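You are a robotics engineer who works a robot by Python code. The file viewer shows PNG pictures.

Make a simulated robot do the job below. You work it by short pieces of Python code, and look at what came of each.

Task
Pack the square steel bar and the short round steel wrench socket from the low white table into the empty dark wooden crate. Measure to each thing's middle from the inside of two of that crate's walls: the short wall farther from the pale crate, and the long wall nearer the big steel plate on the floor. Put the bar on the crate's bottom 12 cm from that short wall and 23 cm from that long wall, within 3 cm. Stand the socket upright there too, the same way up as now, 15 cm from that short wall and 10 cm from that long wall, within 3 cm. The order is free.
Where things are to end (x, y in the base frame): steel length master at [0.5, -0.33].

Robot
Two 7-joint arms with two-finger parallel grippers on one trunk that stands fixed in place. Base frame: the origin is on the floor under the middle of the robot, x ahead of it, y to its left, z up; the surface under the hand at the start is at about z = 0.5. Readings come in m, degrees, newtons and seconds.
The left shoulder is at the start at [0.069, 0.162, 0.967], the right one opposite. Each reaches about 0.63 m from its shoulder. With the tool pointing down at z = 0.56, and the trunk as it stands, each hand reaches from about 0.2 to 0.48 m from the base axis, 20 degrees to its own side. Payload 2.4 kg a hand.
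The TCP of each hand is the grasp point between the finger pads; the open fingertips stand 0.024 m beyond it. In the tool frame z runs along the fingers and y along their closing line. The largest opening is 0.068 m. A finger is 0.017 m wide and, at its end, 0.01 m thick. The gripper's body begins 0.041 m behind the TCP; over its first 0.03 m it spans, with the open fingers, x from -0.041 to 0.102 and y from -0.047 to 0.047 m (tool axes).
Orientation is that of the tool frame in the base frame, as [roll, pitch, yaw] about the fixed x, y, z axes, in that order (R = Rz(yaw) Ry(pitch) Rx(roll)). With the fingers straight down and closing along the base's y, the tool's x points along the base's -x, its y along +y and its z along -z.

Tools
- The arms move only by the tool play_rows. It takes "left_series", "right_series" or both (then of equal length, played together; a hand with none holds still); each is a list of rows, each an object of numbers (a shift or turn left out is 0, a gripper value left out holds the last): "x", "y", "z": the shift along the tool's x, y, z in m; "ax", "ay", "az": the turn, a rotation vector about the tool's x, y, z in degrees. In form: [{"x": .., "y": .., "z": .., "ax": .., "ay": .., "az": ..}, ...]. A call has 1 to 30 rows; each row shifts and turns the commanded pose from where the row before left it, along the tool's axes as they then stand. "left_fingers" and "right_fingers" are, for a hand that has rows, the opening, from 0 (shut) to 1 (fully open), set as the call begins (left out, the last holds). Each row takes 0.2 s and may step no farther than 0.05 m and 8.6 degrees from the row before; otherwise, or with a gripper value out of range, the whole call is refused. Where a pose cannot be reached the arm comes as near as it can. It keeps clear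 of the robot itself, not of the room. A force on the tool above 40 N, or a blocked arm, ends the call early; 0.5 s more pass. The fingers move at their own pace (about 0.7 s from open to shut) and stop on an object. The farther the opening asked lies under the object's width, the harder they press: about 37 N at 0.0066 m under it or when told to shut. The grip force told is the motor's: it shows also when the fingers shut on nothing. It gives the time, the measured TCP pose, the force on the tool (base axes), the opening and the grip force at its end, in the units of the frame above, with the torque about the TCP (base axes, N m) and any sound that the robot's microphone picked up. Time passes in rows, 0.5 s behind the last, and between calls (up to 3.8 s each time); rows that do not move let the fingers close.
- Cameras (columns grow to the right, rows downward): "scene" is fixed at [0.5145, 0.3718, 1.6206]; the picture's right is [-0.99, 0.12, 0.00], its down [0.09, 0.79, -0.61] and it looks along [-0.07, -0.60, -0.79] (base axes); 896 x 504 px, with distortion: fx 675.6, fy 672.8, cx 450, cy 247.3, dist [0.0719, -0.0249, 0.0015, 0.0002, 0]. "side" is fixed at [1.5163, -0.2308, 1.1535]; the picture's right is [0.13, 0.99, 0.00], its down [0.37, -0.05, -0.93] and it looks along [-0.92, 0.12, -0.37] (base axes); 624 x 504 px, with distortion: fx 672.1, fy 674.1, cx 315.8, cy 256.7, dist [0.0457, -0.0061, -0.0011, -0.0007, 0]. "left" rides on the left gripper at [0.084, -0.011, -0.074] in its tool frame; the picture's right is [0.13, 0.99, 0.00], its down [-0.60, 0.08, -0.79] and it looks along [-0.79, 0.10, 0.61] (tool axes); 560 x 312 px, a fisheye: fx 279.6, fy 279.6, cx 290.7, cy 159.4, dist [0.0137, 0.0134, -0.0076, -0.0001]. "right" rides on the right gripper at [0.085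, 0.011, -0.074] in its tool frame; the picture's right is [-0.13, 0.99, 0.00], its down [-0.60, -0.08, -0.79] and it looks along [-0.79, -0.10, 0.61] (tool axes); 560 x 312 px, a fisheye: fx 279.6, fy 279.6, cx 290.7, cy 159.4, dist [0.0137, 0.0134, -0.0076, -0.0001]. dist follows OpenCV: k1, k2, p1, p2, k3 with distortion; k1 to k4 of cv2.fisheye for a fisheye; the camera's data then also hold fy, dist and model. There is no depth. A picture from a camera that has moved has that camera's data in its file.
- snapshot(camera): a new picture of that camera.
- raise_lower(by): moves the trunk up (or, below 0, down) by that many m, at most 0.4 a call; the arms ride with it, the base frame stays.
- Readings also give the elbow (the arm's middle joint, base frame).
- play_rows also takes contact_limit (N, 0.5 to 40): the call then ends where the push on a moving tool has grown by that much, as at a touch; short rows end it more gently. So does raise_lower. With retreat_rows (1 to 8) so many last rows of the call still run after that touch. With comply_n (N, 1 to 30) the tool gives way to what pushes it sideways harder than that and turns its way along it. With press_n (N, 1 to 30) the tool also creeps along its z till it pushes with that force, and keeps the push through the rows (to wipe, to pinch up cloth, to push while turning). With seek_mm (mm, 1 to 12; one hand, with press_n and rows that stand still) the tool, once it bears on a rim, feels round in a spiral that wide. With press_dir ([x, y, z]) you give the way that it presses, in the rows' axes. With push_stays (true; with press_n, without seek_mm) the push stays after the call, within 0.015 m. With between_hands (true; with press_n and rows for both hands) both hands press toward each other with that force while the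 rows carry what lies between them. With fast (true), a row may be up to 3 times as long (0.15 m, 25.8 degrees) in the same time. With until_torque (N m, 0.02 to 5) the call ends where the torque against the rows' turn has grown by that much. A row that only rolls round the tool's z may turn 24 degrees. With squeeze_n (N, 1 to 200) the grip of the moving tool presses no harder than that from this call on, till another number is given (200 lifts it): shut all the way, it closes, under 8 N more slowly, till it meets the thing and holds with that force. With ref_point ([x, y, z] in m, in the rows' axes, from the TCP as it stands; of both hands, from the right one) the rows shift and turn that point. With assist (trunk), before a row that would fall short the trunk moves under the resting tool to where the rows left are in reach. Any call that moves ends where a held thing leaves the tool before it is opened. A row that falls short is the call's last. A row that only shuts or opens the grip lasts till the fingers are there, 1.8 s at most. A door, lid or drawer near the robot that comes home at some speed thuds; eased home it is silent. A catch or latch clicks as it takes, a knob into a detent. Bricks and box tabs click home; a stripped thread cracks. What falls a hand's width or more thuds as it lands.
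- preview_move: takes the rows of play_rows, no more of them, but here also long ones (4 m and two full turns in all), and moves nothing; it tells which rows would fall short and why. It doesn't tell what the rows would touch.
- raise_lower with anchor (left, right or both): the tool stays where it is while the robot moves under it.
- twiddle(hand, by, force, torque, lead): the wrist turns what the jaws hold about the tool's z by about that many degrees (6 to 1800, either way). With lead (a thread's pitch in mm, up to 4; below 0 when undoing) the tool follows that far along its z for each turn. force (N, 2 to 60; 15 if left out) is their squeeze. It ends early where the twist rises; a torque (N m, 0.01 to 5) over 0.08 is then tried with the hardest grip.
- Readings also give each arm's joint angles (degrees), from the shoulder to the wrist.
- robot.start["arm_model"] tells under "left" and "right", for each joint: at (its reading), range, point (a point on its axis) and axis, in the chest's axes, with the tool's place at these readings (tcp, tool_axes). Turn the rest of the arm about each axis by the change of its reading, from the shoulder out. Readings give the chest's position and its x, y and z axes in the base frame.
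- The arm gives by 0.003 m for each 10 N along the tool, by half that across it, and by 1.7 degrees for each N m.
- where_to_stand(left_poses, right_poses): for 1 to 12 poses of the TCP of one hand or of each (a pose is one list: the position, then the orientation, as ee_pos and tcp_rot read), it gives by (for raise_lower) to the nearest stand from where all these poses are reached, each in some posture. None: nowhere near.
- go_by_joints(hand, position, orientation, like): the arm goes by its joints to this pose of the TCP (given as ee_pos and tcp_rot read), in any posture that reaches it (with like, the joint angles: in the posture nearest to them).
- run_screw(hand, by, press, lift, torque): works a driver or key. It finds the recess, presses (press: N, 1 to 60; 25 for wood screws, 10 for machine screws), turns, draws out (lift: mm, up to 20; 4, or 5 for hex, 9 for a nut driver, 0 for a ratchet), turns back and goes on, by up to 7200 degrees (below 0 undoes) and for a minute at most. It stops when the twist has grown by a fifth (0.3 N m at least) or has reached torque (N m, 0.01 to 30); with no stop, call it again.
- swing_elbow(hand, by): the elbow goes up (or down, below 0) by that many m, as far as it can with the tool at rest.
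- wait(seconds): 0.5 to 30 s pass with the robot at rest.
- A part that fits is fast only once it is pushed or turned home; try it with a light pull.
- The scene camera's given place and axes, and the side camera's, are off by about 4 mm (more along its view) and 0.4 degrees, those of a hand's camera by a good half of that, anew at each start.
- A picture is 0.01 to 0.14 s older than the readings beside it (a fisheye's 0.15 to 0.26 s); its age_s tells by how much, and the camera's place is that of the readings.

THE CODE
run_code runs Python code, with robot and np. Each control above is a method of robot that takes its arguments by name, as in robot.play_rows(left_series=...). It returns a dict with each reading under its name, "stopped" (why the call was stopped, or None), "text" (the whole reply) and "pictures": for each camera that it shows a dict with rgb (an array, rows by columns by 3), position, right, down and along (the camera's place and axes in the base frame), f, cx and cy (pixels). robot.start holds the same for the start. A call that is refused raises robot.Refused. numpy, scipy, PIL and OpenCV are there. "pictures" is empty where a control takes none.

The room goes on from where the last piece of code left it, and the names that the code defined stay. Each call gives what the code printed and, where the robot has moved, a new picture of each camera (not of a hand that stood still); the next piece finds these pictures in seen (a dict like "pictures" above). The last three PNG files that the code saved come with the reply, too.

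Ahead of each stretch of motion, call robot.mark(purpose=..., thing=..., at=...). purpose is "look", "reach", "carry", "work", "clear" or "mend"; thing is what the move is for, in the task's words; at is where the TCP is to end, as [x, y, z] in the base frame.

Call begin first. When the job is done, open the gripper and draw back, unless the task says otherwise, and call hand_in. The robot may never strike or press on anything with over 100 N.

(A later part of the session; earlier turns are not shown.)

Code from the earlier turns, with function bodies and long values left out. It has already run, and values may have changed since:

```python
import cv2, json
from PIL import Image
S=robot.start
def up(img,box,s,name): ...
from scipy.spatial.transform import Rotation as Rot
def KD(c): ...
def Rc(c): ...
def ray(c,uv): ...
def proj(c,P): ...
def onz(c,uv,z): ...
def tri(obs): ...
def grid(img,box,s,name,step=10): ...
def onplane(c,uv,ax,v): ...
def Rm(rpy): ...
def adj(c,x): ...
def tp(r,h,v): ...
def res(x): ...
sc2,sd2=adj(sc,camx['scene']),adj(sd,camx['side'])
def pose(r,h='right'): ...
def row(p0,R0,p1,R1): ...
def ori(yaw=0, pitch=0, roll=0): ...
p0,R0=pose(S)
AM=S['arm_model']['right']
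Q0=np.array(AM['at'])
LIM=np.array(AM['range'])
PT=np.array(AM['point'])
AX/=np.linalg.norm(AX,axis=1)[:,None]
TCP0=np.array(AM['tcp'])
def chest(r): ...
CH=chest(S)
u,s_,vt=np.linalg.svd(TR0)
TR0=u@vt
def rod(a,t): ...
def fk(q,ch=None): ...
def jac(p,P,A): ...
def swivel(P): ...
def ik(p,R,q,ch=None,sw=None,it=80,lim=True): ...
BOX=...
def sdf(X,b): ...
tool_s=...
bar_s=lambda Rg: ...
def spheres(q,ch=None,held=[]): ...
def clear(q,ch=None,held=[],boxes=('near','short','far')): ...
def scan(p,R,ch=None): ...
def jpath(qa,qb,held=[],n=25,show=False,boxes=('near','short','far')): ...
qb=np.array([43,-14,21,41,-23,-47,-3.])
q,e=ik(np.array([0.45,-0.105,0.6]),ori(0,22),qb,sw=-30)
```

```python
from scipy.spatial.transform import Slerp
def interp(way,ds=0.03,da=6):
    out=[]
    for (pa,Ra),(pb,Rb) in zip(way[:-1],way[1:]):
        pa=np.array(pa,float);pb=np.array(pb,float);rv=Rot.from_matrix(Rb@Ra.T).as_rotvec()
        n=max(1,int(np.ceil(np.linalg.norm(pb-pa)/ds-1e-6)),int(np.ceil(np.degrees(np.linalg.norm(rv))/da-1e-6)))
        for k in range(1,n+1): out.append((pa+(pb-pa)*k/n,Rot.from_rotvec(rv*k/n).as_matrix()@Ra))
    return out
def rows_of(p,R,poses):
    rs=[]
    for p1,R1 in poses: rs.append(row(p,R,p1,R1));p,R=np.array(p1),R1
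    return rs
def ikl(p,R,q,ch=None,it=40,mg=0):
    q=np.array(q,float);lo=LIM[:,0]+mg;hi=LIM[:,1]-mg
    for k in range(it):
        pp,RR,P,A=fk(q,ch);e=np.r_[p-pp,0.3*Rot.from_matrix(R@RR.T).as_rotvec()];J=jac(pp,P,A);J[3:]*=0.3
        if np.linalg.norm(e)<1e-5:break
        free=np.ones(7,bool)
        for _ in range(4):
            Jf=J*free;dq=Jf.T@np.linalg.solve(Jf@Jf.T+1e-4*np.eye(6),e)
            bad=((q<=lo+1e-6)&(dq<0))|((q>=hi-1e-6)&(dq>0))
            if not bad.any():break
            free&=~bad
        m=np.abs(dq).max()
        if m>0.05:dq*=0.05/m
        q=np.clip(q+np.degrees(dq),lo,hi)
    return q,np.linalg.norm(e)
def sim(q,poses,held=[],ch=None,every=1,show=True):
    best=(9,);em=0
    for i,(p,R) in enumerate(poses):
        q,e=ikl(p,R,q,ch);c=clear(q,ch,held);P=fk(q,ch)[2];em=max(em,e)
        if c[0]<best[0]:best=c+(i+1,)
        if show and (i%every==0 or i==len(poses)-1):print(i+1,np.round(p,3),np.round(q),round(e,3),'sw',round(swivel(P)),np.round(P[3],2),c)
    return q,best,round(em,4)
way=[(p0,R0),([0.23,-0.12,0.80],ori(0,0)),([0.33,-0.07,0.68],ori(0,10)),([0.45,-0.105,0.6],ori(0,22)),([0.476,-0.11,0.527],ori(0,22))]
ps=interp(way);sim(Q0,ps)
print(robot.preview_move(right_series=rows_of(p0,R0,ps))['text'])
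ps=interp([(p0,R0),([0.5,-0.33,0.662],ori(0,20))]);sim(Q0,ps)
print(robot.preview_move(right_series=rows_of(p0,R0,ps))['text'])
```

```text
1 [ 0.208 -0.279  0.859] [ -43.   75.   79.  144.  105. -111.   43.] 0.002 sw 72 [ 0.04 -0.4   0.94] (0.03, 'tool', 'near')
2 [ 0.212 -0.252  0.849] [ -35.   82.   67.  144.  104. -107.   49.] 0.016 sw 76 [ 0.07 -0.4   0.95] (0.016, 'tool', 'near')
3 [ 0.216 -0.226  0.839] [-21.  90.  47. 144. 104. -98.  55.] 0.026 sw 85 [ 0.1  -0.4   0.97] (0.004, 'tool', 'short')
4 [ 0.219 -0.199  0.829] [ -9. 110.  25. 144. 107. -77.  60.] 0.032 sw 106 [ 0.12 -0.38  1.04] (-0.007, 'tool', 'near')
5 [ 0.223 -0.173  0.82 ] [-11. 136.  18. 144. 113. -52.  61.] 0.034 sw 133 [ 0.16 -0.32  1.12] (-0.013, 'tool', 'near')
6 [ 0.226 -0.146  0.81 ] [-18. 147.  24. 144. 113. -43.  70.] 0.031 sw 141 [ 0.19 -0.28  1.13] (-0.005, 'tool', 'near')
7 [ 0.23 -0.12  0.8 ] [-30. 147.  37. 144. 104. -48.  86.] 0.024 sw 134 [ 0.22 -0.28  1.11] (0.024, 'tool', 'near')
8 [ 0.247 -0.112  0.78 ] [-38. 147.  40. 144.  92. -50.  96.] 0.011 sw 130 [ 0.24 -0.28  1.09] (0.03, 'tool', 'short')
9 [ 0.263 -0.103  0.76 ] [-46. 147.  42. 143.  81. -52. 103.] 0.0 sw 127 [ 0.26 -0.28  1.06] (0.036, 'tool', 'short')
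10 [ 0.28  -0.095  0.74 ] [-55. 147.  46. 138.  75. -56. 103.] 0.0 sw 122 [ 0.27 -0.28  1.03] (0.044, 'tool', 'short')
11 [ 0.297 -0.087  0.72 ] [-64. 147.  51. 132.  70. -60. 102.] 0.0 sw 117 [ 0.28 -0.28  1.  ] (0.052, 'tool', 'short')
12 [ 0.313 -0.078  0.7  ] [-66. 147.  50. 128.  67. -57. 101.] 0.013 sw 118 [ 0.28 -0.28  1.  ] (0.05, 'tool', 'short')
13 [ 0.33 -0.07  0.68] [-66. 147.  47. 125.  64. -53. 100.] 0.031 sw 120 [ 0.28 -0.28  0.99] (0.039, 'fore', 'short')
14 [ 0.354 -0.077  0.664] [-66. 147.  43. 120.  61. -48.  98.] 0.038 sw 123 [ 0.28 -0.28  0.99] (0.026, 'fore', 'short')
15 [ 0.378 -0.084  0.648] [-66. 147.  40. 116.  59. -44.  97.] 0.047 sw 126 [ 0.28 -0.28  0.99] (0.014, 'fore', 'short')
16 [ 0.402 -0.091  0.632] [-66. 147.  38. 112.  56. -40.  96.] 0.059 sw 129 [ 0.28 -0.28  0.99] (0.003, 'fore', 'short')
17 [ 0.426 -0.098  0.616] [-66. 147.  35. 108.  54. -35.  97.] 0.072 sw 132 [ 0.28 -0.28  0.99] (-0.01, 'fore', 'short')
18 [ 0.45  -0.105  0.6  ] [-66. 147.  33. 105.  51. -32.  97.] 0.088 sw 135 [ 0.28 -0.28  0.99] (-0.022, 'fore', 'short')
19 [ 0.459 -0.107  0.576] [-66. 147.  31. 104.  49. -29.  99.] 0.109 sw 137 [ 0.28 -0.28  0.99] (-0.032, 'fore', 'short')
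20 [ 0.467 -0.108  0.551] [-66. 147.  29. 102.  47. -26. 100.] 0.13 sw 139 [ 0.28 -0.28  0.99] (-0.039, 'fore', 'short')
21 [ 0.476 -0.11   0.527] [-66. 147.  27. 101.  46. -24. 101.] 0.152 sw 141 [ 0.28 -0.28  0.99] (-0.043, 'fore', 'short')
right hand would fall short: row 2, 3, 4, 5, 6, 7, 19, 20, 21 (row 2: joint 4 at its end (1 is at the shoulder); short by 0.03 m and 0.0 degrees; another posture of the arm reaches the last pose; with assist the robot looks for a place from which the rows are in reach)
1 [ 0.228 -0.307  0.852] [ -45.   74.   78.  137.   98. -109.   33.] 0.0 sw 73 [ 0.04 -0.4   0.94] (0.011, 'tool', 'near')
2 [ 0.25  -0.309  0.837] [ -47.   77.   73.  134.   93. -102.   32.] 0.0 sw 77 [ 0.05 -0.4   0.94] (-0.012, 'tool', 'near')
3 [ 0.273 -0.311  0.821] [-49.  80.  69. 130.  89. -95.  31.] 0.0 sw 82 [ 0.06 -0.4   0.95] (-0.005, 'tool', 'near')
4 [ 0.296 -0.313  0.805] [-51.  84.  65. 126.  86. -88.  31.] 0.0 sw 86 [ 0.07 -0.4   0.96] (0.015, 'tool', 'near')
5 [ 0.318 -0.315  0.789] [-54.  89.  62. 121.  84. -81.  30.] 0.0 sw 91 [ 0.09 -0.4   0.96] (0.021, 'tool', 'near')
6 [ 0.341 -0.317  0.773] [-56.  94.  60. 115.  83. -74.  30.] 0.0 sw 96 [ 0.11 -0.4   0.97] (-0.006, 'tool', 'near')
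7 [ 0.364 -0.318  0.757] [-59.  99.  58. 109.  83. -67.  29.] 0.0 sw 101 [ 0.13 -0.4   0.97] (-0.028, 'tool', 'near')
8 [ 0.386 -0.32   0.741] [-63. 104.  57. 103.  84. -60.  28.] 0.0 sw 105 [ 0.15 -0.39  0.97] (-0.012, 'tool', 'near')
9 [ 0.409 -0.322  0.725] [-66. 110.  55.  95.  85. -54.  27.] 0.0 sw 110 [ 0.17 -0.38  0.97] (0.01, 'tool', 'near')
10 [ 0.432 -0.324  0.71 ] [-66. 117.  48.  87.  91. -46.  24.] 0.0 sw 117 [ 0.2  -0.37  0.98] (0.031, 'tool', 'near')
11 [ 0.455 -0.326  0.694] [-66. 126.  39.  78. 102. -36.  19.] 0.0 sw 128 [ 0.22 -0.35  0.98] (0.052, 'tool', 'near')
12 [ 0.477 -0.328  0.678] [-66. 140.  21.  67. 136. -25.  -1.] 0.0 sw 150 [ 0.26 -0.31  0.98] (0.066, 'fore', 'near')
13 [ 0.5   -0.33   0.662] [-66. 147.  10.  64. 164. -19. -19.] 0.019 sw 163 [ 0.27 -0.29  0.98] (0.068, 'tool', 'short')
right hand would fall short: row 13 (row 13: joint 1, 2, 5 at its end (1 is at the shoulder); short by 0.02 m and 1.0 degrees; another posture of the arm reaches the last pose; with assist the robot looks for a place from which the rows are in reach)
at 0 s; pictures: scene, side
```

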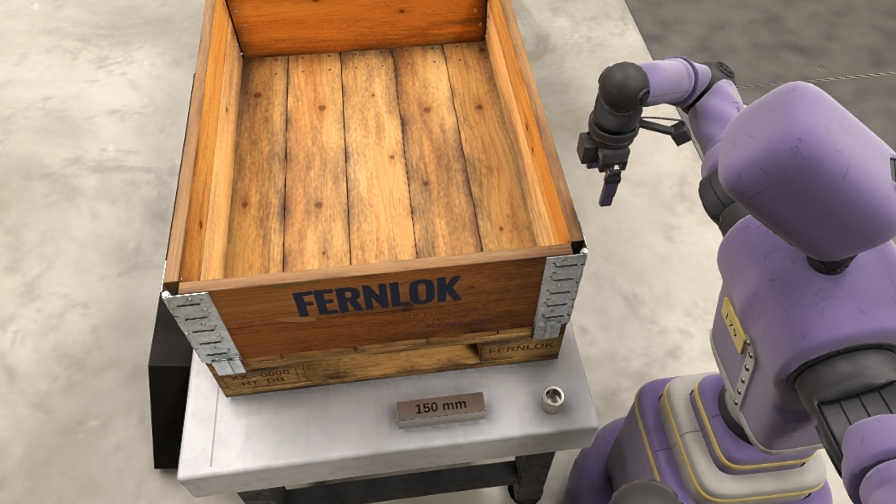

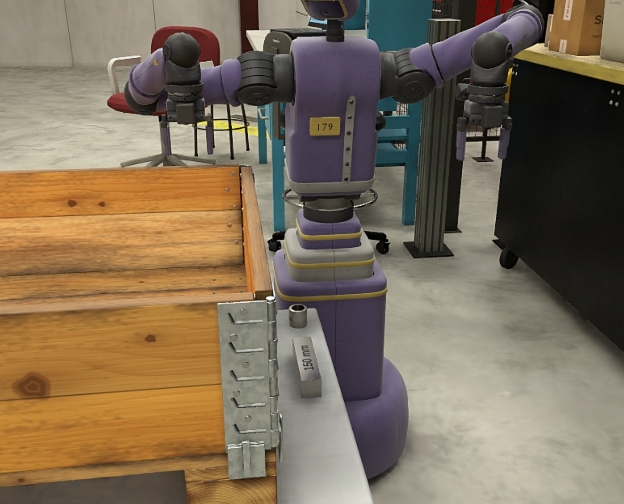

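```python
print('plate',tri([(sc2,(735,325)),(sd2,(324,126))]))
from scipy.optimize import minimize
def fkv(Q,ch=None):
    ch=ch or CH;Q=np.atleast_2d(Q);N=len(Q)
    R=np.tile(ch[1],(N,1,1));t=np.tile(ch[0],(N,1));P=[]
    for i in range(7):
        P.append(R@PT[i]+t);a=AX[i];K=np.array([[0,-a[2],a[1]],[a[2],0,-a[0]],[-a[1],a[0],0]]);th=np.radians(Q[:,i]-Q0[i])[:,None,None]
        Ri=np.eye(3)+np.sin(th)*K+(1-np.cos(th))*(K@K);t=t+np.einsum('nij,nj->ni',R,PT[i]-Ri@PT[i]);R=R@Ri
    return R@TCP0+t,R@TR0,np.stack(P,1)
tu=np.linspace(0,1,13);
def clv(Q,held=[],ch=None):
    ch=ch or CH
    p,R,P=fkv(Q,ch);ts=tool_s+held
    X=np.concatenate([P[:,1,None]+tu[None,:,None]*(P[:,3]-P[:,1])[:,None],P[:,3,None]+tu[None,:,None]*(P[:,5]-P[:,3])[:,None],p[:,None]+np.einsum('nij,kj->nki',R,np.array([v for v,_ in ts]))],1)
    r=np.r_[0.048-0.008*tu,0.043-0.01*tu,[x for _,x in ts]];N,K,_=X.shape
    d=np.min([sdf(X.reshape(-1,3),BOX[b]).reshape(N,K)-r for b in('near','short')],axis=(0,2))
    Xc=(X[:,9:]-ch[0])@ch[1]
    ds=np.min([sdf(Xc.reshape(-1,3),b).reshape(N,-1)-r[9:] for b in (([-0.08,-0.095,-0.27],[0.085,0.095,0.09]),([-0.08,-0.08,0.1],[0.12,0.08,0.33]))],axis=(0,2))
    return d,ds,p,R
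def lin(qa,qb,n=21): return qa+(qb-qa)*np.linspace(0,1,n)[:,None]
qpre,_=ik(np.array([0.455,-0.108,0.60]),ori(0,22),qb,sw=-25)
def cost(qv):
    Q=np.r_[lin(Q0,qv),lin(qv,qpre)];d,ds,p,R=clv(Q)
    L=np.linalg.norm(np.diff(p,axis=0),axis=1).sum();A=np.linalg.norm(np.diff(R,axis=0),axis=(1,2)).sum()/1.414
    return L+0.1*A+0.0005*np.linalg.norm(np.diff(Q,axis=0),axis=1).sum()+300*(np.maximum(0.034-d,0)**2).sum()*5+1000*(np.maximum(0.025-ds,0)**2).sum()
rng=np.random.default_rng(0);sol=[]
for k in range(14):
    x0=np.clip((Q0+qpre)/2+rng.normal(0,30,7),LIM[:,0]+5,LIM[:,1]-5)
    o=minimize(lambda x:cost(x*50),x0/50,bounds=(LIM+[4,-4])/50,method='L-BFGS-B',options={'maxiter':80});sol.append((o.fun,o.x*50))
sol.sort(key=lambda s:s[0])
for f,q in sol[:8]:
    p,R,P,A=fk(q);print(round(f,3),np.round(q),np.round(p,3),np.round(R[:,2],2),round(swivel(P)),jpath(Q0,q),jpath(q,qpre))
jpath(Q0,sol[0][1],n=6,show=True);jpath(sol[0][1],qpre,n=6,show=True)
```

```text
plate (array([ 0.1065, -0.0251,  0.8712]), [array([ 0. , -0.2]), array([0.1, 0.1])])
4.204 [ 166.   18.   -8.    6.   42. -111.    5.] [ 0.351 -0.202  1.299] [ 0.68  0.58 -0.45] 153 ((0.019, 'fore', 'near', np.float64(0.5)), np.float64(0.721)) ((0.019, 'fore', 'short', np.float64(0.75)), np.float64(0.849))
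4.204 [ 166.   18.   -8.    6.   42. -111.    5.] [ 0.351 -0.202  1.299] [ 0.68  0.58 -0.45] 153 ((0.019, 'fore', 'near', np.float64(0.5)), np.float64(0.721)) ((0.019, 'fore', 'short', np.float64(0.75)), np.float64(0.849))
4.204 [ 166.   18.   -8.    6.   42. -111.    5.] [ 0.351 -0.202  1.299] [ 0.68  0.58 -0.45] 153 ((0.019, 'fore', 'near', np.float64(0.5)), np.float64(0.721)) ((0.019, 'fore', 'short', np.float64(0.75)), np.float64(0.849))
4.204 [ 166.   18.   -8.    6.   42. -111.    5.] [ 0.351 -0.202  1.299] [ 0.68  0.58 -0.45] 153 ((0.019, 'fore', 'near', np.float64(0.5)), np.float64(0.721)) ((0.019, 'fore', 'short', np.float64(0.75)), np.float64(0.849))
5.653 [166.  23. -60.   6. -41.  73.  58.] [ 0.311 -0.189  1.435] [0.4  0.8  0.44] -158 ((0.016, 'tool', 'near', np.float64(0.04)), np.float64(1.013)) ((0.019, 'fore', 'short', np.float64(0.75)), np.float64(1.107))
7.593 [ -62.  102. -143.  136.  160. -111.   15.] [ 0.066 -0.2    1.042] [ 0.82  0.5  -0.29] -75 ((0.006, 'fore', 'near', np.float64(0.25)), np.float64(0.571)) ((0.019, 'fore', 'near', np.float64(0.83)), np.float64(1.345))
9.608 [ -62.   35.  -31.    6.  160. -111. -168.] [-0.274 -0.276  0.748] [ 0.12  0.83 -0.54] 22 ((0.018, 'tool', 'near', np.float64(0.21)), np.float64(0.582)) ((0.023, 'fore', 'short', np.float64(0.75)), np.float64(0.991))
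9.608 [ -62.   35.  -31.    6.  160. -111. -168.] [-0.274 -0.276  0.748] [ 0.12  0.83 -0.54] 22 ((0.018, 'tool', 'near', np.float64(0.21)), np.float64(0.582)) ((0.023, 'fore', 'short', np.float64(0.75)), np.float64(0.991))
   0.0 [ 0.204 -0.304  0.868] z [-0. -0. -1.] el [ 0.029 -0.397  0.933] 68 (0.04, 'tool', 'near')
   0.2 [ 0.271 -0.381  0.904] z [ 0.48  0.25 -0.84] el [ 0.059 -0.382  0.869] 35 (0.033, 'tool', 'near')
   0.4 [ 0.356 -0.41   0.925] z [ 0.71  0.49 -0.51] el [ 0.153 -0.357  0.852] 6 (0.05, 'fore', 'near')
   0.6 [ 0.454 -0.356  1.014] z [ 0.65  0.7  -0.28] el [ 0.245 -0.323  0.929] -16 (0.053, 'fore', 'near')
   0.8 [ 0.461 -0.262  1.171] z [ 0.55  0.77 -0.32] el [ 0.252 -0.28   1.07 ] -24 (0.159, 'upper', 'short')
   1.0 [ 0.351 -0.202  1.299] z [ 0.68  0.58 -0.45] el [ 0.145 -0.231  1.184] 153 (0.175, 'upper', 'short')
   0.0 [ 0.351 -0.202  1.299] z [ 0.68  0.58 -0.45] el [ 0.145 -0.231  1.184] 153 (0.175, 'upper', 'short')
   0.2 [ 0.489 -0.172  1.198] z [ 0.67  0.4  -0.63] el [ 0.24  -0.204  1.13 ] -4 (0.173, 'upper', 'short')
   0.4 [ 0.576 -0.14   1.053] z [ 0.62  0.27 -0.74] el [ 0.3   -0.176  1.035] 0 (0.136, 'upper', 'short')
   0.6 [ 0.598 -0.112  0.888] z [ 0.56  0.19 -0.81] el [ 0.306 -0.147  0.923] -4 (0.045, 'tool', 'short')
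   0.8 [ 0.556 -0.099  0.729] z [ 0.48  0.12 -0.87] el [ 0.258 -0.119  0.823] -13 (0.023, 'upper', 'short')
   1.0 [ 0.455 -0.108  0.6  ] z [ 0.37  0.   -0.93] el [ 0.17  -0.092  0.759] -25 (0.031, 'tool', 'short')
at 0 s; pictures: none, as the robot has not moved
```

```python
def plan(qa,qz,vias,held=[],m=0.032,wA=0.1,extra=None):
    k=len(vias)
    def cost(x):
        W=[qa]+list(x.reshape(k,7)*50)+[qz]
        Q=np.concatenate([lin(a,b,17) for a,b in zip(W[:-1],W[1:])]);d,ds,p,R=clv(Q,held)
        L=np.sqrt((np.diff(p,axis=0)**2).sum(1)+1e-8).sum();A=np.sqrt((np.diff(R,axis=0)**2).sum((1,2))+1e-8).sum()/1.414
        c=L+wA*A+0.0005*np.sqrt((np.diff(Q,axis=0)**2).sum(1)+1e-6).sum()+1500*(np.maximum(m-d,0)**2).sum()+1000*(np.maximum(0.025-ds,0)**2).sum()
        return c+(extra(Q,p,R) if extra else 0)
    o=minimize(cost,np.ravel(vias)/50,bounds=np.tile((LIM+[4,-4])/50,(k,1)),method='L-BFGS-B',options={'maxiter':250})
    return o.fun,[qa]+list(o.x.reshape(k,7)*50)+[qz]
def report(W,held=[],n=5):
    for a,b in zip(W[:-1],W[1:]):
        print(np.round(b),jpath(a,b,held));jpath(a,b,held,n=n,show=True)
f,W1=plan(Q0,qpre,[[95,50,-65,110,95,-100,60],[75,-18,10,75,-20,-105,-5]])
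print(f);report(W1)
PB=np.array([0.476,-0.1105,0.528]);RB=ori(0,22)
pT,RT=fk(W1[2])[:2]
sim(W1[2],interp([(pT,RT),([0.47,-0.108,0.60],RB),(PB,RB)]));
```

```text
2.37426014813994
[  51.   73.  -10.  140.  129. -111.   83.] ((0.031, 'tool', 'near', np.float64(0.33)), np.float64(0.122))
   0.0 [ 0.204 -0.304  0.868] z [-0. -0. -1.] el [ 0.029 -0.397  0.933] 68 (0.04, 'tool', 'near')
   0.25 [ 0.211 -0.268  0.863] z [-0.03  0.17 -0.99] el [ 0.053 -0.396  0.913] 63 (0.032, 'tool', 'near')
   0.5 [ 0.214 -0.234  0.866] z [-0.1   0.27 -0.96] el [ 0.083 -0.395  0.904] 61 (0.032, 'tool', 'near')
   0.75 [ 0.211 -0.207  0.875] z [-0.18  0.3  -0.93] el [ 0.113 -0.392  0.908] 61 (0.04, 'tool', 'near')
   1.0 [ 0.204 -0.19   0.886] z [-0.28  0.27 -0.92] el [ 0.138 -0.389  0.924] 63 (0.056, 'tool', 'near')
[ 112.    1.  -47.   10.   62. -111.   19.] ((0.03, 'tool', 'short', np.float64(0.08)), np.float64(0.337))
   0.0 [ 0.204 -0.19   0.886] z [-0.28  0.27 -0.92] el [ 0.138 -0.389  0.924] 63 (0.056, 'tool', 'near')
   0.25 [ 0.338 -0.182  0.915] z [-0.07  0.57 -0.82] el [ 0.202 -0.353  0.903] 48 (0.04, 'tool', 'short')
   0.5 [ 0.443 -0.161  0.921] z [-0.01  0.64 -0.77] el [ 0.264 -0.296  0.92 ] 40 (0.043, 'tool', 'short')
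   0.75 [ 0.499 -0.124  0.913] z [-0.04  0.51 -0.86] el [ 0.302 -0.225  0.969] 40 (0.052, 'tool', 'short')
   1.0 [ 0.503 -0.11   0.917] z [-0.1   0.21 -0.97] el [ 0.301 -0.148  1.029] -133 (0.066, 'tool', 'short')
[ 31. -18.  11.  78. -18. -73.  -7.] ((0.03, 'upper', 'near', np.float64(0.62)), np.float64(0.398))
   0.0 [ 0.503 -0.11   0.917] z [-0.1   0.21 -0.97] el [ 0.301 -0.148  1.029] -133 (0.066, 'tool', 'short')
   0.25 [ 0.518 -0.051  0.815] z [-0.03  0.16 -0.99] el [ 0.308 -0.133  0.949] 32 (0.083, 'tool', 'short')
   0.5 [ 0.518 -0.012  0.738] z [ 0.13  0.23 -0.96] el [ 0.286 -0.119  0.871] 12 (0.035, 'fore', 'short')
   0.75 [ 0.506 -0.027  0.672] z [ 0.3   0.23 -0.93] el [ 0.239 -0.105  0.804] -8 (0.039, 'fore', 'near')
   1.0 [ 0.455 -0.108  0.6  ] z [ 0.37  0.   -0.93] el [ 0.17  -0.092  0.759] -25 (0.031, 'tool', 'short')
1 [ 0.5   -0.11   0.888] [ 112.   -2.  -49.    2.   61. -105.   14.] 0.012 sw -131 [ 0.3  -0.13  1.03] (0.046, 'tool', 'short')
2 [ 0.497 -0.11   0.86 ] [ 108.   -3.  -50.    2.   60. -100.   12.] 0.024 sw -130 [ 0.3  -0.13  1.01] (0.035, 'tool', 'short')
3 [ 0.494 -0.109  0.831] [105.  -3. -51.   2.  60. -95.  11.] 0.035 sw -129 [ 0.31 -0.13  1.  ] (0.032, 'tool', 'short')
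4 [ 0.491 -0.109  0.802] [101.  -4. -53.   2.  60. -90.  10.] 0.045 sw -127 [ 0.31 -0.13  0.98] (0.029, 'tool', 'short')
5 [ 0.488 -0.109  0.773] [ 97.  -4. -55.   2.  60. -84.  10.] 0.053 sw -126 [ 0.31 -0.12  0.96] (0.028, 'tool', 'short')
6 [ 0.485 -0.109  0.744] [ 93.  -5. -56.   2.  60. -78.   9.] 0.059 sw -125 [ 0.31 -0.12  0.95] (0.031, 'tool', 'short')
7 [ 0.482 -0.109  0.715] [ 89.  -5. -58.   2.  59. -72.   9.] 0.063 sw -123 [ 0.3  -0.12  0.93] (0.033, 'tool', 'short')
8 [ 0.479 -0.109  0.687] [ 84.  -6. -60.   2.  59. -65.  10.] 0.065 sw -122 [ 0.3  -0.12  0.91] (0.035, 'tool', 'short')
9 [ 0.476 -0.108  0.658] [ 80.  -6. -62.   2.  58. -57.  10.] 0.064 sw -121 [ 0.29 -0.11  0.89] (0.037, 'tool', 'short')
10 [ 0.473 -0.108  0.629] [ 75.  -7. -65.   2.  57. -50.  12.] 0.061 sw -119 [ 0.28 -0.11  0.87] (0.038, 'tool', 'short')
11 [ 0.47  -0.108  0.6  ] [ 70.  -7. -67.   2.  56. -42.  14.] 0.055 sw -118 [ 0.28 -0.11  0.85] (0.037, 'fore', 'near')
12 [ 0.472 -0.109  0.576] [ 67.  -7. -68.   2.  56. -38.  15.] 0.042 sw -117 [ 0.27 -0.11  0.84] (0.033, 'upper', 'short')
13 [ 0.474 -0.11   0.552] [ 64.  -6. -69.   2.  56. -34.  15.] 0.027 sw -117 [ 0.26 -0.11  0.83] (0.029, 'upper', 'near')
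14 [ 0.476 -0.11   0.528] [ 62.  -6. -69.   2.  56. -30.  15.] 0.012 sw -117 [ 0.26 -0.11  0.82] (0.028, 'upper', 'short')
at 0 s; pictures: none, as the robot has not moved
```

```python
# link spheres in start (chest) coordinates, attached to a joint index
a3=AX[2]*np.sign(AX[2]@(PT[3]-PT[1]));a5=AX[4]*np.sign(AX[4]@(PT[5]-PT[3]))
print((PT[3]-PT[1])@a3,(PT[5]-PT[3])@a5,(PT[3]-PT[1])@AX[3])
LS=[(2,PT[1]+a3*s,r,'upper') for s,r in[(0,.05),(.03,.048),(.06,.047),(.08,.045),(.1,.043),(.12,.041),(.14,.04),(.16,.039),(.18,.038),(.2,.037)]]
e1=PT[1]+a3*0.2;e2=PT[5]-a5*0.18
LS+=[(2,(e1+PT[3])/2,.038,'elbow'),(2,PT[3],.04,'elbow'),(3,(e2+PT[3])/2,.038,'elbow')]
LS+=[(4,PT[5]-a5*s,r,'fore') for s,r in[(.18,.038),(.16,.039),(.14,.039),(.12,.036),(.1,.034),(.08,.033),(.06,.032),(.04,.031),(.02,.032),(0,.034)]]
def allsph(Q,held=[],ch=None):
    ch=ch or CH;Q=np.atleast_2d(Q);N=len(Q)
    R=np.tile(ch[1],(N,1,1));t=np.tile(ch[0],(N,1));T=[]
    for i in range(7):
        a=AX[i];K=np.array([[0,-a[2],a[1]],[a[2],0,-a[0]],[-a[1],a[0],0]]);th=np.radians(Q[:,i]-Q0[i])[:,None,None]
        Ri=np.eye(3)+np.sin(th)*K+(1-np.cos(th))*(K@K);t=t+np.einsum('nij,nj->ni',R,PT[i]-Ri@PT[i]);R=R@Ri;T.append((R,t))
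    p=R@TCP0+t;Rt=R@TR0;ts=tool_s+held
    X=np.concatenate([np.stack([T[j][0]@v+T[j][1] for j,v,_,_ in LS],1),p[:,None]+np.einsum('nij,kj->nki',Rt,np.array([v for v,_ in ts]))],1)
    return X,np.array([l[2] for l in LS]+[x for _,x in ts]),[l[3] for l in LS]+['tool']*len(tool_s)+['held']*len(held),p,Rt
def spheres(q,ch=None,held=[]):
    X,r,n,_,_=allsph(q,held,ch);return X[0],r,n
def clv(Q,held=[],ch=None):
    ch=ch or CH;X,r,n,p,R=allsph(Q,held,ch);N,K,_=X.shape
    d=np.min([sdf(X.reshape(-1,3),BOX[b]).reshape(N,K)-r for b in('near','short')],axis=(0,2))
    Xc=(X[:,7:]-ch[0])@ch[1]
    ds=np.min([sdf(Xc.reshape(-1,3),b).reshape(N,-1)-r[7:] for b in (([-0.08,-0.095,-0.27],[0.078,0.095,0.09]),([-0.08,-0.08,0.1],[0.12,0.08,0.33]))],axis=(0,2))
    return d,ds,p,R
def overlay(c,q,name,box,s=4,ch=None,held=[]):
    x0,y0,x1,y1=box;im=cv2.resize(c['rgb'][y0:y1,x0:x1],None,fx=s,fy=s,interpolation=cv2.INTER_CUBIC).copy();m=np.zeros(im.shape[:2],np.uint8)
    X,r,n=spheres(q,ch,held);uv=proj(c,X);z=(X-c['position'])@c['along']
    for (u,v),rr,zz in zip(uv,r,z):cv2.circle(m,(int((u-x0+.5)*s),int((v-y0+.5)*s)),int(rr/zz*c['f']*s),255,-1)
    cv2.drawContours(im,cv2.findContours(m,cv2.RETR_LIST,cv2.CHAIN_APPROX_NONE)[0],-1,(0,255,0),1);Image.fromarray(im).save(name)
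overlay(sc2,Q0,'a.png',(550,30,800,260));overlay(sd2,Q0,'b.png',(100,10,320,170),5)
```

```text
0.2391799912708904 0.2208316351065557 4.3280387577603874e-05
at 0 s; pictures: a.png, b.png
```

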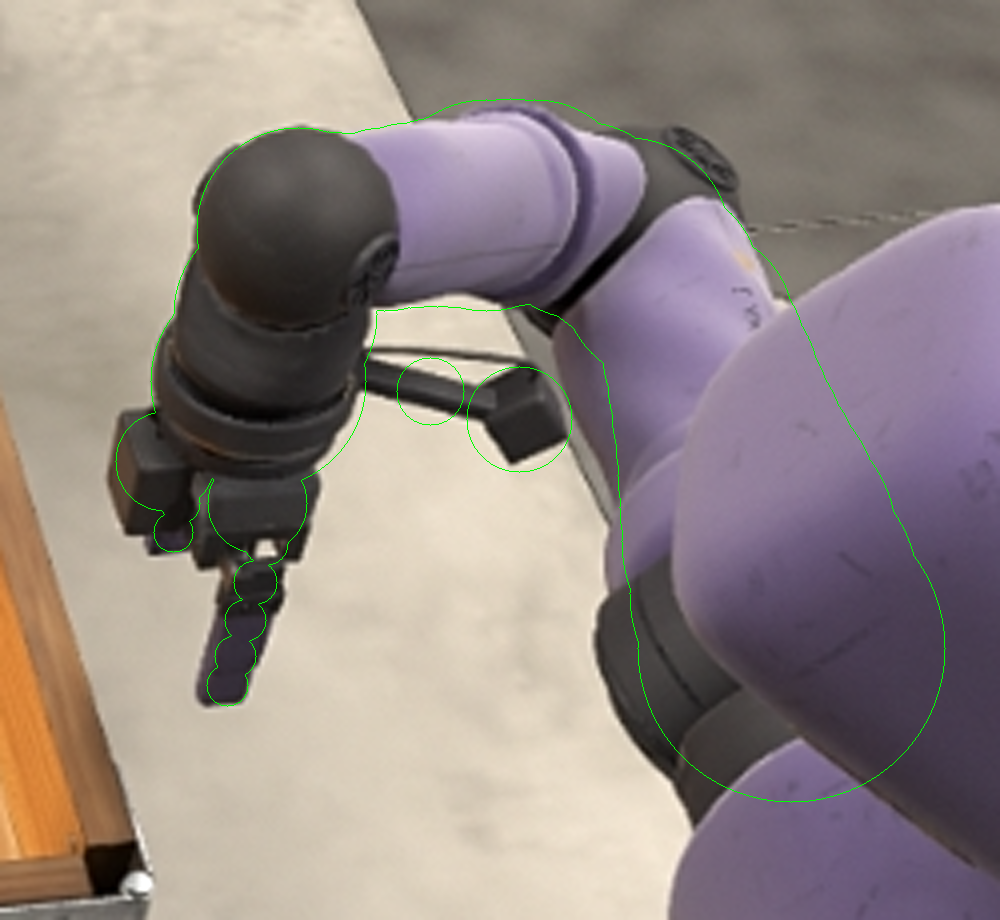

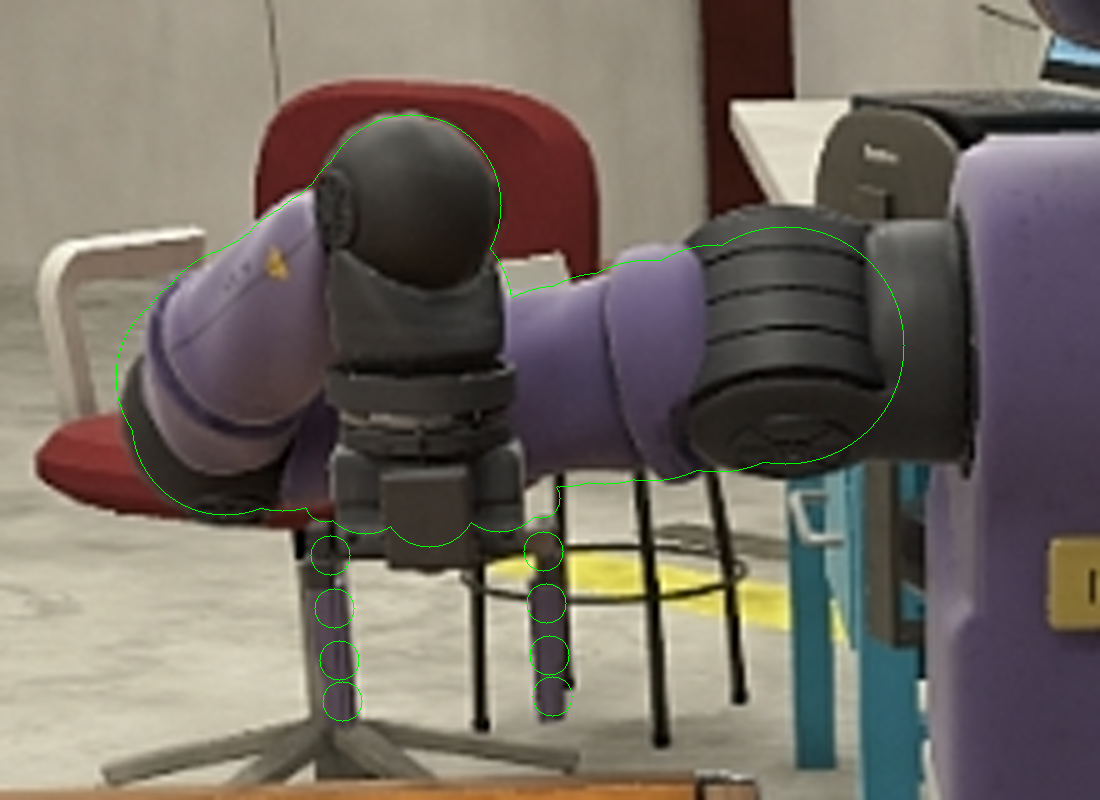

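```python
LS=[(j,v,(0.046 if np.allclose(v,PT[3]) else r),n) for j,v,r,n in LS]+[(2,PT[1]+(PT[3]-PT[1])*t,0.04,'upper') for t in (0.55,0.65,0.75,0.85)]
tool_s+=[([-0.03,0,-0.052],0.016)]
LIMv=LIM.copy();LIMv[3,0]=36
def plan(qa,qz,vias,held=[],m=0.032,wA=0.1,extra=None):
    k=len(vias)
    def cost(x):
        W=[qa]+list(x.reshape(k,7)*50)+[qz]
        Q=np.concatenate([lin(a,b,17) for a,b in zip(W[:-1],W[1:])]);d,ds,p,R=clv(Q,held)
        L=np.sqrt((np.diff(p,axis=0)**2).sum(1)+1e-8).sum();A=np.sqrt((np.diff(R,axis=0)**2).sum((1,2))+1e-8).sum()/1.414
        c=L+wA*A+0.0005*np.sqrt((np.diff(Q,axis=0)**2).sum(1)+1e-6).sum()+1500*(np.maximum(m-d,0)**2).sum()+1000*(np.maximum(0.025-ds,0)**2).sum()
        return c+(extra(Q,p,R) if extra else 0)
    o=minimize(cost,np.ravel(vias)/50,bounds=np.tile((LIMv+[4,-4])/50,(k,1)),method='L-BFGS-B',options={'maxiter':250})
    return o.fun,[qa]+list(o.x.reshape(k,7)*50)+[qz]
RB=ori(0,22);HB=bar_s(RB)
for sw in (-20,-35,-50):
    qg,e=ik(PB,RB,qb,sw=sw);print('SW',sw,np.round(qg),e)
    qt,b,em=sim(qg,interp([(PB,RB),([0.485,-0.10,0.60],RB),([0.53,-0.09,0.75],RB),([0.54,-0.10,0.89],RB)],0.04),HB,every=2);print(b,em)
qT,e=ik(np.array([0.5,-0.33,0.80]),RB,[120,50,-140,70,120,-45,5],sw=120);print(np.round(qT),e)
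jpath(qt,qT,HB,n=9,show=True)
```

```text
SW -20 [ 42. -11.  12.  42. -17. -49.   1.] 5.197638168259505e-08
1 [ 0.48  -0.105  0.564] [ 40. -14.  11.  56. -17. -60.  -1.] 0.0 sw -21 [ 0.2  -0.11  0.77] (0.034, 'tool', 'short')
3 [ 0.496 -0.098  0.638] [ 43. -17.  10.  69. -19. -76.  -3.] 0.0 sw -22 [ 0.21 -0.1   0.78] (0.041, 'tool', 'short')
5 [ 0.519 -0.092  0.712] [ 53. -18.   9.  71. -20. -88.  -3.] 0.0 sw -20 [ 0.24 -0.09  0.81] (0.046, 'tool', 'short')
7 [ 0.532 -0.092  0.785] [ 64. -18.  10.  70. -21. -98.  -3.] 0.0 sw -19 [ 0.27 -0.09  0.85] (0.046, 'tool', 'short')
9 [ 0.538 -0.098  0.855] [  76.  -17.   11.   67.  -21. -107.   -3.] 0.0 sw -17 [ 0.29 -0.1   0.89] (0.042, 'tool', 'short')
10 [ 0.54 -0.1   0.89] [  82.  -16.   12.   63.  -21. -110.   -3.] 0.0 sw -16 [ 0.3  -0.1   0.91] (0.055, 'tool', 'short')
(0.034, 'tool', 'short', 1) 0.0
SW -35 [ 44. -16.  26.  42. -26. -47.  -6.] 1.3789887221186882e-06
1 [ 0.48  -0.105  0.564] [ 42. -20.  25.  56. -26. -57.  -9.] 0.0 sw -36 [ 0.2  -0.09  0.78] (0.034, 'tool', 'short')
3 [ 0.496 -0.098  0.638] [ 44. -23.  20.  69. -26. -74.  -9.] 0.0 sw -33 [ 0.21 -0.08  0.79] (0.041, 'tool', 'short')
5 [ 0.519 -0.092  0.712] [ 54. -23.  17.  71. -27. -86.  -7.] 0.0 sw -29 [ 0.24 -0.08  0.82] (0.046, 'tool', 'short')
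7 [ 0.532 -0.092  0.785] [ 65. -23.  17.  70. -28. -96.  -7.] 0.0 sw -27 [ 0.26 -0.08  0.85] (0.046, 'tool', 'short')
9 [ 0.538 -0.098  0.855] [  77.  -21.   18.   67.  -29. -105.   -7.] 0.0 sw -25 [ 0.28 -0.08  0.89] (0.042, 'tool', 'short')
10 [ 0.54 -0.1   0.89] [  83.  -20.   19.   63.  -28. -108.   -7.] 0.0 sw -24 [ 0.29 -0.09  0.92] (0.055, 'tool', 'short')
(0.034, 'tool', 'short', 1) 0.0
SW -50 [ 47. -20.  41.  42. -35. -44. -13.] 1.032658408216165e-06
1 [ 0.48  -0.105  0.564] [ 43. -23.  32.  56. -30. -56. -13.] 0.0 sw -43 [ 0.21 -0.08  0.79] (0.034, 'tool', 'short')
3 [ 0.496 -0.098  0.638] [ 44. -23.  20.  69. -26. -74.  -9.] 0.0 sw -33 [ 0.21 -0.08  0.79] (0.041, 'tool', 'short')
5 [ 0.519 -0.092  0.712] [ 54. -23.  17.  71. -27. -86.  -7.] 0.0 sw -29 [ 0.24 -0.08  0.82] (0.046, 'tool', 'short')
7 [ 0.532 -0.092  0.785] [ 65. -23.  17.  70. -28. -96.  -7.] 0.0 sw -27 [ 0.26 -0.08  0.85] (0.046, 'tool', 'short')
9 [ 0.538 -0.098  0.855] [  77.  -21.   18.   67.  -29. -105.   -7.] 0.0 sw -25 [ 0.28 -0.08  0.89] (0.042, 'tool', 'short')
10 [ 0.54 -0.1   0.89] [  83.  -20.   19.   63.  -28. -108.   -7.] 0.0 sw -24 [ 0.29 -0.09  0.92] (0.055, 'tool', 'short')
(0.034, 'tool', 'short', 1) 0.0
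[ 126.   52. -136.   71.  109.  -49.   11.] 1.2254436351058554e-07
   0.0 [ 0.54 -0.1   0.89] z [ 0.37  0.   -0.93] el [ 0.293 -0.088  0.919] -24 (0.055, 'tool', 'short')
   0.12 [ 0.57  -0.097  0.973] z [ 0.66 -0.05 -0.75] el [ 0.304 -0.116  0.94 ] -2 (0.073, 'upper', 'short')
   0.25 [ 0.58  -0.08   1.024] z [ 0.81 -0.03 -0.59] el [ 0.309 -0.145  0.96 ] 21 (0.075, 'upper', 'short')
   0.38 [ 0.584 -0.067  1.035] z [ 0.86  0.   -0.52] el [ 0.31  -0.175  0.977] 44 (0.088, 'upper', 'near')
   0.5 [ 0.588 -0.074  1.01 ] z [ 0.83  0.02 -0.55] el [ 0.305 -0.207  0.993] 64 (0.105, 'upper', 'short')
   0.62 [ 0.589 -0.112  0.963] z [ 0.76 -0.01 -0.65] el [ 0.294 -0.24   1.005] 81 (0.09, 'held', 'short')
   0.75 [ 0.577 -0.176  0.907] z [ 0.63 -0.04 -0.77] el [ 0.277 -0.275  1.014] 96 (0.034, 'held', 'short')
   0.88 [ 0.548 -0.253  0.852] z [ 0.49 -0.04 -0.87] el [ 0.253 -0.309  1.018] 109 (-0.003, 'tool', 'short')
   1.0 [ 0.5  -0.33  0.8 ] z [ 0.37  0.   -0.93] el [ 0.224 -0.34   1.016] 120 (0.071, 'tool', 'short')
at 0 s; pictures: none, as the robot has not moved
```

```python
qg,e=ik(PB,RB,qb,sw=-28)
qt,b,em=sim(qg,interp([(PB,RB),([0.485,-0.10,0.60],RB),([0.52,-0.09,0.75],RB),([0.54,-0.105,0.87],RB),([0.54,-0.14,0.90],RB)],0.04),HB,show=False);print(np.round(qt),b,em)
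def tilt(Q): 
    p,R,_=fkv(Q);up=np.einsum('nij,j->ni',R,RB.T@[0,0,1.]);return np.degrees(np.arccos(np.clip(up[:,2],-1,1)))
for sw,seed in((135,[120,50,-140,70,120,-45,5]),(-135,[120,5,135,70,-100,-50,-70])):
    qT,e=ik(np.array([0.5,-0.33,0.75]),RB,seed,sw=sw);print('SW',sw,np.round(qT),e,jpath(qt,qT,HB),tilt(lin(qt,qT)).max())
    f,W=plan(qt,qT,[(qt+qT)/2],HB,0.04);print(f,[round(tilt(lin(a,b)).max()) for a,b in zip(W[:-1],W[1:])]);report(W,HB)
    sim(qT,interp([([0.5,-0.33,0.75],RB),([0.5,-0.33,0.662],RB)]),HB)
```

```text
[  85.  -14.   19.   64.  -25. -111.  -11.] (0.034, 'tool', 'short', 1) 0.0
SW 135 [ 123.   46. -147.   69.  121.  -36.    7.] 0.021675130938124516 ((-0.034, 'held', 'short', np.float64(0.83)), np.float64(0.592)) 40.776720760642036
0.6535869903175328 [13, 9]
[106.  43. -78.  40.  88. -86.   1.] ((0.039, 'tool', 'short', np.float64(0.83)), np.float64(0.261))
   0.0 [ 0.54 -0.14  0.9 ] z [ 0.37  0.   -0.93] el [ 0.301 -0.111  0.922] -23 (0.045, 'tool', 'short')
   0.25 [ 0.568 -0.145  0.946] z [ 0.53 -0.02 -0.85] el [ 0.309 -0.159  0.944] 5 (0.059, 'upper', 'near')
   0.5 [ 0.574 -0.172  0.94 ] z [ 0.51 -0.01 -0.86] el [ 0.306 -0.208  0.963] 32 (0.07, 'held', 'short')
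   0.75 [ 0.561 -0.235  0.906] z [ 0.39  0.02 -0.92] el [ 0.29  -0.258  0.978] 56 (0.045, 'held', 'short')
   1.0 [ 0.525 -0.324  0.871] z [ 0.29  0.11 -0.95] el [ 0.262 -0.306  0.986] 77 (0.069, 'tool', 'short')
[ 123.   46. -147.   69.  121.  -36.    7.] ((0.04, 'tool', 'short', np.float64(0.5)), np.float64(0.14))
   0.0 [ 0.525 -0.324  0.871] z [ 0.29  0.11 -0.95] el [ 0.262 -0.306  0.986] 77 (0.069, 'tool', 'short')
   0.25 [ 0.541 -0.309  0.859] z [ 0.36  0.06 -0.93] el [ 0.259 -0.308  0.992] 92 (0.051, 'tool', 'short')
   0.5 [ 0.544 -0.3    0.833] z [ 0.4   0.04 -0.92] el [ 0.255 -0.312  0.998] 106 (0.04, 'tool', 'short')
   0.75 [ 0.533 -0.302  0.798] z [ 0.41  0.04 -0.91] el [ 0.249 -0.318  1.004] 120 (0.043, 'tool', 'short')
   1.0 [ 0.508 -0.319  0.76 ] z [ 0.4   0.03 -0.91] el [ 0.242 -0.325  1.01 ] 133 (0.06, 'tool', 'short')
1 [ 0.5   -0.33   0.721] [ 116.   45. -147.   66.  121.  -33.    6.] 0.0 sw 136 [ 0.25 -0.32  0.99] (0.071, 'tool', 'short')
2 [ 0.5   -0.33   0.691] [ 109.   44. -145.   62.  122.  -30.    4.] 0.0 sw 137 [ 0.25 -0.32  0.97] (0.071, 'tool', 'short')
3 [ 0.5   -0.33   0.662] [ 102.   42. -141.   56.  125.  -28.    1.] 0.0 sw 138 [ 0.26 -0.31  0.95] (0.055, 'fore', 'near')
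SW -135 [116.   1. 133.  69. -99. -47. -69.] 7.492919634906204e-06 ((0.042, 'held', 'short', np.float64(0.17)), np.float64(0.384)) 10.35718230446043
0.43181948191856606 [5, 2]
[106. -10.  91.  62. -76. -80. -54.] ((0.04, 'held', 'short', np.float64(0.33)), np.float64(0.198))
   0.0 [ 0.54 -0.14  0.9 ] z [ 0.37  0.   -0.93] el [ 0.301 -0.111  0.922] -23 (0.045, 'tool', 'short')
   0.25 [ 0.549 -0.206  0.907] z [ 0.43 -0.01 -0.9 ] el [ 0.305 -0.123  0.94 ] -40 (0.041, 'held', 'short')
   0.5 [ 0.545 -0.259  0.897] z [ 0.44 -0.03 -0.9 ] el [ 0.308 -0.133  0.956] -57 (0.043, 'tool', 'short')
   0.75 [ 0.535 -0.292  0.872] z [ 0.41 -0.01 -0.91] el [ 0.309 -0.141  0.971] -75 (0.04, 'tool', 'short')
   1.0 [ 0.526 -0.299  0.841] z [ 0.36  0.03 -0.93] el [ 0.309 -0.147  0.986] -93 (0.04, 'tool', 'short')
[116.   1. 133.  69. -99. -47. -69.] ((0.04, 'tool', 'short', np.float64(0.0)), np.float64(0.109))
   0.0 [ 0.526 -0.299  0.841] z [ 0.36  0.03 -0.93] el [ 0.309 -0.147  0.986] -93 (0.04, 'tool', 'short')
   0.25 [ 0.519 -0.322  0.818] z [ 0.37  0.01 -0.93] el [ 0.309 -0.158  0.991] -103 (0.063, 'tool', 'short')
   0.5 [ 0.51  -0.335  0.794] z [ 0.38 -0.   -0.93] el [ 0.308 -0.168  0.997] -113 (0.076, 'tool', 'short')
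   0.75 [ 0.504 -0.337  0.771] z [ 0.37 -0.01 -0.93] el [ 0.307 -0.177  1.003] -124 (0.078, 'tool', 'short')
   1.0 [ 0.5  -0.33  0.75] z [ 0.37 -0.   -0.93] el [ 0.305 -0.186  1.009] -135 (0.071, 'tool', 'short')
1 [ 0.5   -0.33   0.721] [112.   3. 135.  66. -97. -44. -71.] 0.0 sw -135 [ 0.31 -0.19  0.99] (0.071, 'tool', 'short')
2 [ 0.5   -0.33   0.691] [107.   4. 137.  62. -96. -42. -71.] 0.0 sw -136 [ 0.31 -0.2   0.97] (0.058, 'fore', 'short')
3 [ 0.5   -0.33   0.662] [101.   6. 139.  56. -95. -40. -70.] 0.0 sw -135 [ 0.31 -0.2   0.94] (0.039, 'fore', 'short')
at 0 s; pictures: none, as the robot has not moved
```

```python
res_=[]
for T in ([0.50,-0.085,0.85],[0.52,-0.07,0.80],[0.52,-0.06,0.75],[0.53,-0.09,0.88]):
  for le in (22,30):
    qT,e=ik(np.array(T),ori(0,le),[77,-20,15,67,-25,-105,-5],sw=-16)
    for v0 in ([95,50,-65,110,95,-100,60],[70,70,-30,135,120,-105,80]):
        f,W=plan(Q0,qT,[v0],m=0.036)
        print(T,le,np.round(qT),round(e,4),round(f,3),np.round(W[1]),np.round(fk(W[1])[0],3),jpath(W[0],W[1]),jpath(W[1],W[2]));res_.append((f,W))
```

```text
[0.5, -0.085, 0.85] 22 [  66.  -20.    6.   84.  -22. -115.   -3.] 0.0004 1.392 [ 138.   68.  -35.  140.  143. -111.  109.] [ 0.171 -0.172  1.032] ((0.033, 'tool', 'near', np.float64(0.12)), np.float64(0.246)) ((0.033, 'upper', 'short', np.float64(0.83)), np.float64(0.613))
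[0.5, -0.085, 0.85] 22 [  66.  -20.    6.   84.  -22. -115.   -3.] 0.0004 1.392 [ 138.   68.  -35.  140.  143. -111.  109.] [ 0.171 -0.172  1.032] ((0.033, 'tool', 'near', np.float64(0.12)), np.float64(0.246)) ((0.033, 'upper', 'short', np.float64(0.83)), np.float64(0.613))
[0.5, -0.085, 0.85] 30 [  61.  -21.    3.   92.  -22. -110.   -4.] 0.0 1.604 [ 161.   71.  -52.  123.  141. -111.   99.] [ 0.158 -0.181  1.101] ((0.03, 'tool', 'near', np.float64(0.12)), np.float64(0.316)) ((0.031, 'upper', 'short', np.float64(0.83)), np.float64(0.628))
[0.5, -0.085, 0.85] 30 [  61.  -21.    3.   92.  -22. -110.   -4.] 0.0 1.604 [ 161.   71.  -52.  123.  141. -111.   99.] [ 0.158 -0.181  1.101] ((0.03, 'tool', 'near', np.float64(0.12)), np.float64(0.316)) ((0.031, 'upper', 'short', np.float64(0.83)), np.float64(0.628))
[0.52, -0.07, 0.8] 22 [  63.  -20.    5.   74.  -20. -103.    1.] 0.0 1.589 [ 157.   72.  -50.  130.  146. -111.  101.] [ 0.154 -0.179  1.067] ((0.031, 'tool', 'near', np.float64(0.12)), np.float64(0.285)) ((0.032, 'upper', 'short', np.float64(0.83)), np.float64(0.718))
[0.52, -0.07, 0.8] 22 [  63.  -20.    5.   74.  -20. -103.    1.] 0.0 1.589 [ 157.   73.  -51.  132.  146. -111.  101.] [ 0.155 -0.181  1.062] ((0.031, 'tool', 'near', np.float64(0.12)), np.float64(0.279)) ((0.032, 'upper', 'short', np.float64(0.83)), np.float64(0.72))
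[0.52, -0.07, 0.8] 30 [ 57. -20.   2.  83. -20. -98.   0.] 0.0 1.791 [ 140.   34.    4.   40.   22. -111.  -17.] [ 0.398 -0.378  1.234] ((0.03, 'tool', 'near', np.float64(0.04)), np.float64(0.553)) ((0.032, 'elbow', 'short', np.float64(0.79)), np.float64(0.595))
[0.52, -0.07, 0.8] 30 [ 57. -20.   2.  83. -20. -98.   0.] 0.0 1.95 [ 152.   46.  -25.   93.  111. -111.   88.] [ 0.17  -0.16   1.259] ((0.029, 'tool', 'near', np.float64(0.12)), np.float64(0.503)) ((0.031, 'elbow', 'short', np.float64(0.83)), np.float64(0.721))
[0.52, -0.06, 0.75] 22 [ 57. -20.   3.  71. -19. -94.   4.] 0.0 2.015 [ 151.   41.  -15.   40.   44. -111.  -50.] [ 0.342 -0.374  1.277] ((0.028, 'tool', 'near', np.float64(0.08)), np.float64(0.556)) ((0.031, 'elbow', 'short', np.float64(0.83)), np.float64(0.716))
[0.52, -0.06, 0.75] 22 [ 57. -20.   3.  71. -19. -94.   4.] 0.0 2.023 [ 148.   36.  -19.   44.   34. -111.   14.] [ 0.367 -0.358  1.275] ((0.027, 'tool', 'near', np.float64(0.08)), np.float64(0.58)) ((0.034, 'tool', 'short', np.float64(0.79)), np.float64(0.69))
[0.52, -0.06, 0.75] 30 [ 51. -20.   1.  79. -20. -89.   3.] 0.0 2.257 [ 155.   30.    1.   40.   13. -111.  -13.] [ 0.33  -0.367  1.311] ((0.029, 'tool', 'near', np.float64(0.04)), np.float64(0.636)) ((0.03, 'elbow', 'short', np.float64(0.79)), np.float64(0.75))
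[0.52, -0.06, 0.75] 30 [ 51. -20.   1.  79. -20. -89.   3.] 0.0 2.587 [ 159.   27.   39.  140.  156. -111.  135.] [ 0.034 -0.161  1.044] ((0.033, 'elbow', 'near', np.float64(0.54)), np.float64(0.387)) ((0.031, 'elbow', 'short', np.float64(0.79)), np.float64(1.055))
[0.53, -0.09, 0.88] 22 [  78.  -18.   10.   69.  -21. -111.   -2.] 0.0 1.199 [ 100.   77.  -14.  136.  140. -111.   91.] [ 0.196 -0.194  1.008] ((0.033, 'tool', 'near', np.float64(0.12)), np.float64(0.198)) ((0.034, 'upper', 'near', np.float64(0.79)), np.float64(0.545))
[0.53, -0.09, 0.88] 22 [  78.  -18.   10.   69.  -21. -111.   -2.] 0.0 1.199 [ 100.   77.  -14.  136.  140. -111.   91.] [ 0.196 -0.194  1.008] ((0.033, 'tool', 'near', np.float64(0.12)), np.float64(0.198)) ((0.034, 'upper', 'near', np.float64(0.79)), np.float64(0.545))
[0.53, -0.09, 0.88] 30 [  72.  -19.    7.   79.  -21. -108.   -3.] 0.0 1.291 [ 120.   74.  -23.  136.  139. -111.   95.] [ 0.187 -0.186  1.034] ((0.032, 'tool', 'near', np.float64(0.12)), np.float64(0.23)) ((0.033, 'upper', 'near', np.float64(0.79)), np.float64(0.574))
[0.53, -0.09, 0.88] 30 [  72.  -19.    7.   79.  -21. -108.   -3.] 0.0 1.291 [ 120.   74.  -23.  136.  139. -111.   95.] [ 0.187 -0.186  1.034] ((0.032, 'tool', 'near', np.float64(0.12)), np.float64(0.23)) ((0.033, 'upper', 'near', np.float64(0.79)), np.float64(0.574))
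at 0 s; pictures: none, as the robot has not moved
```

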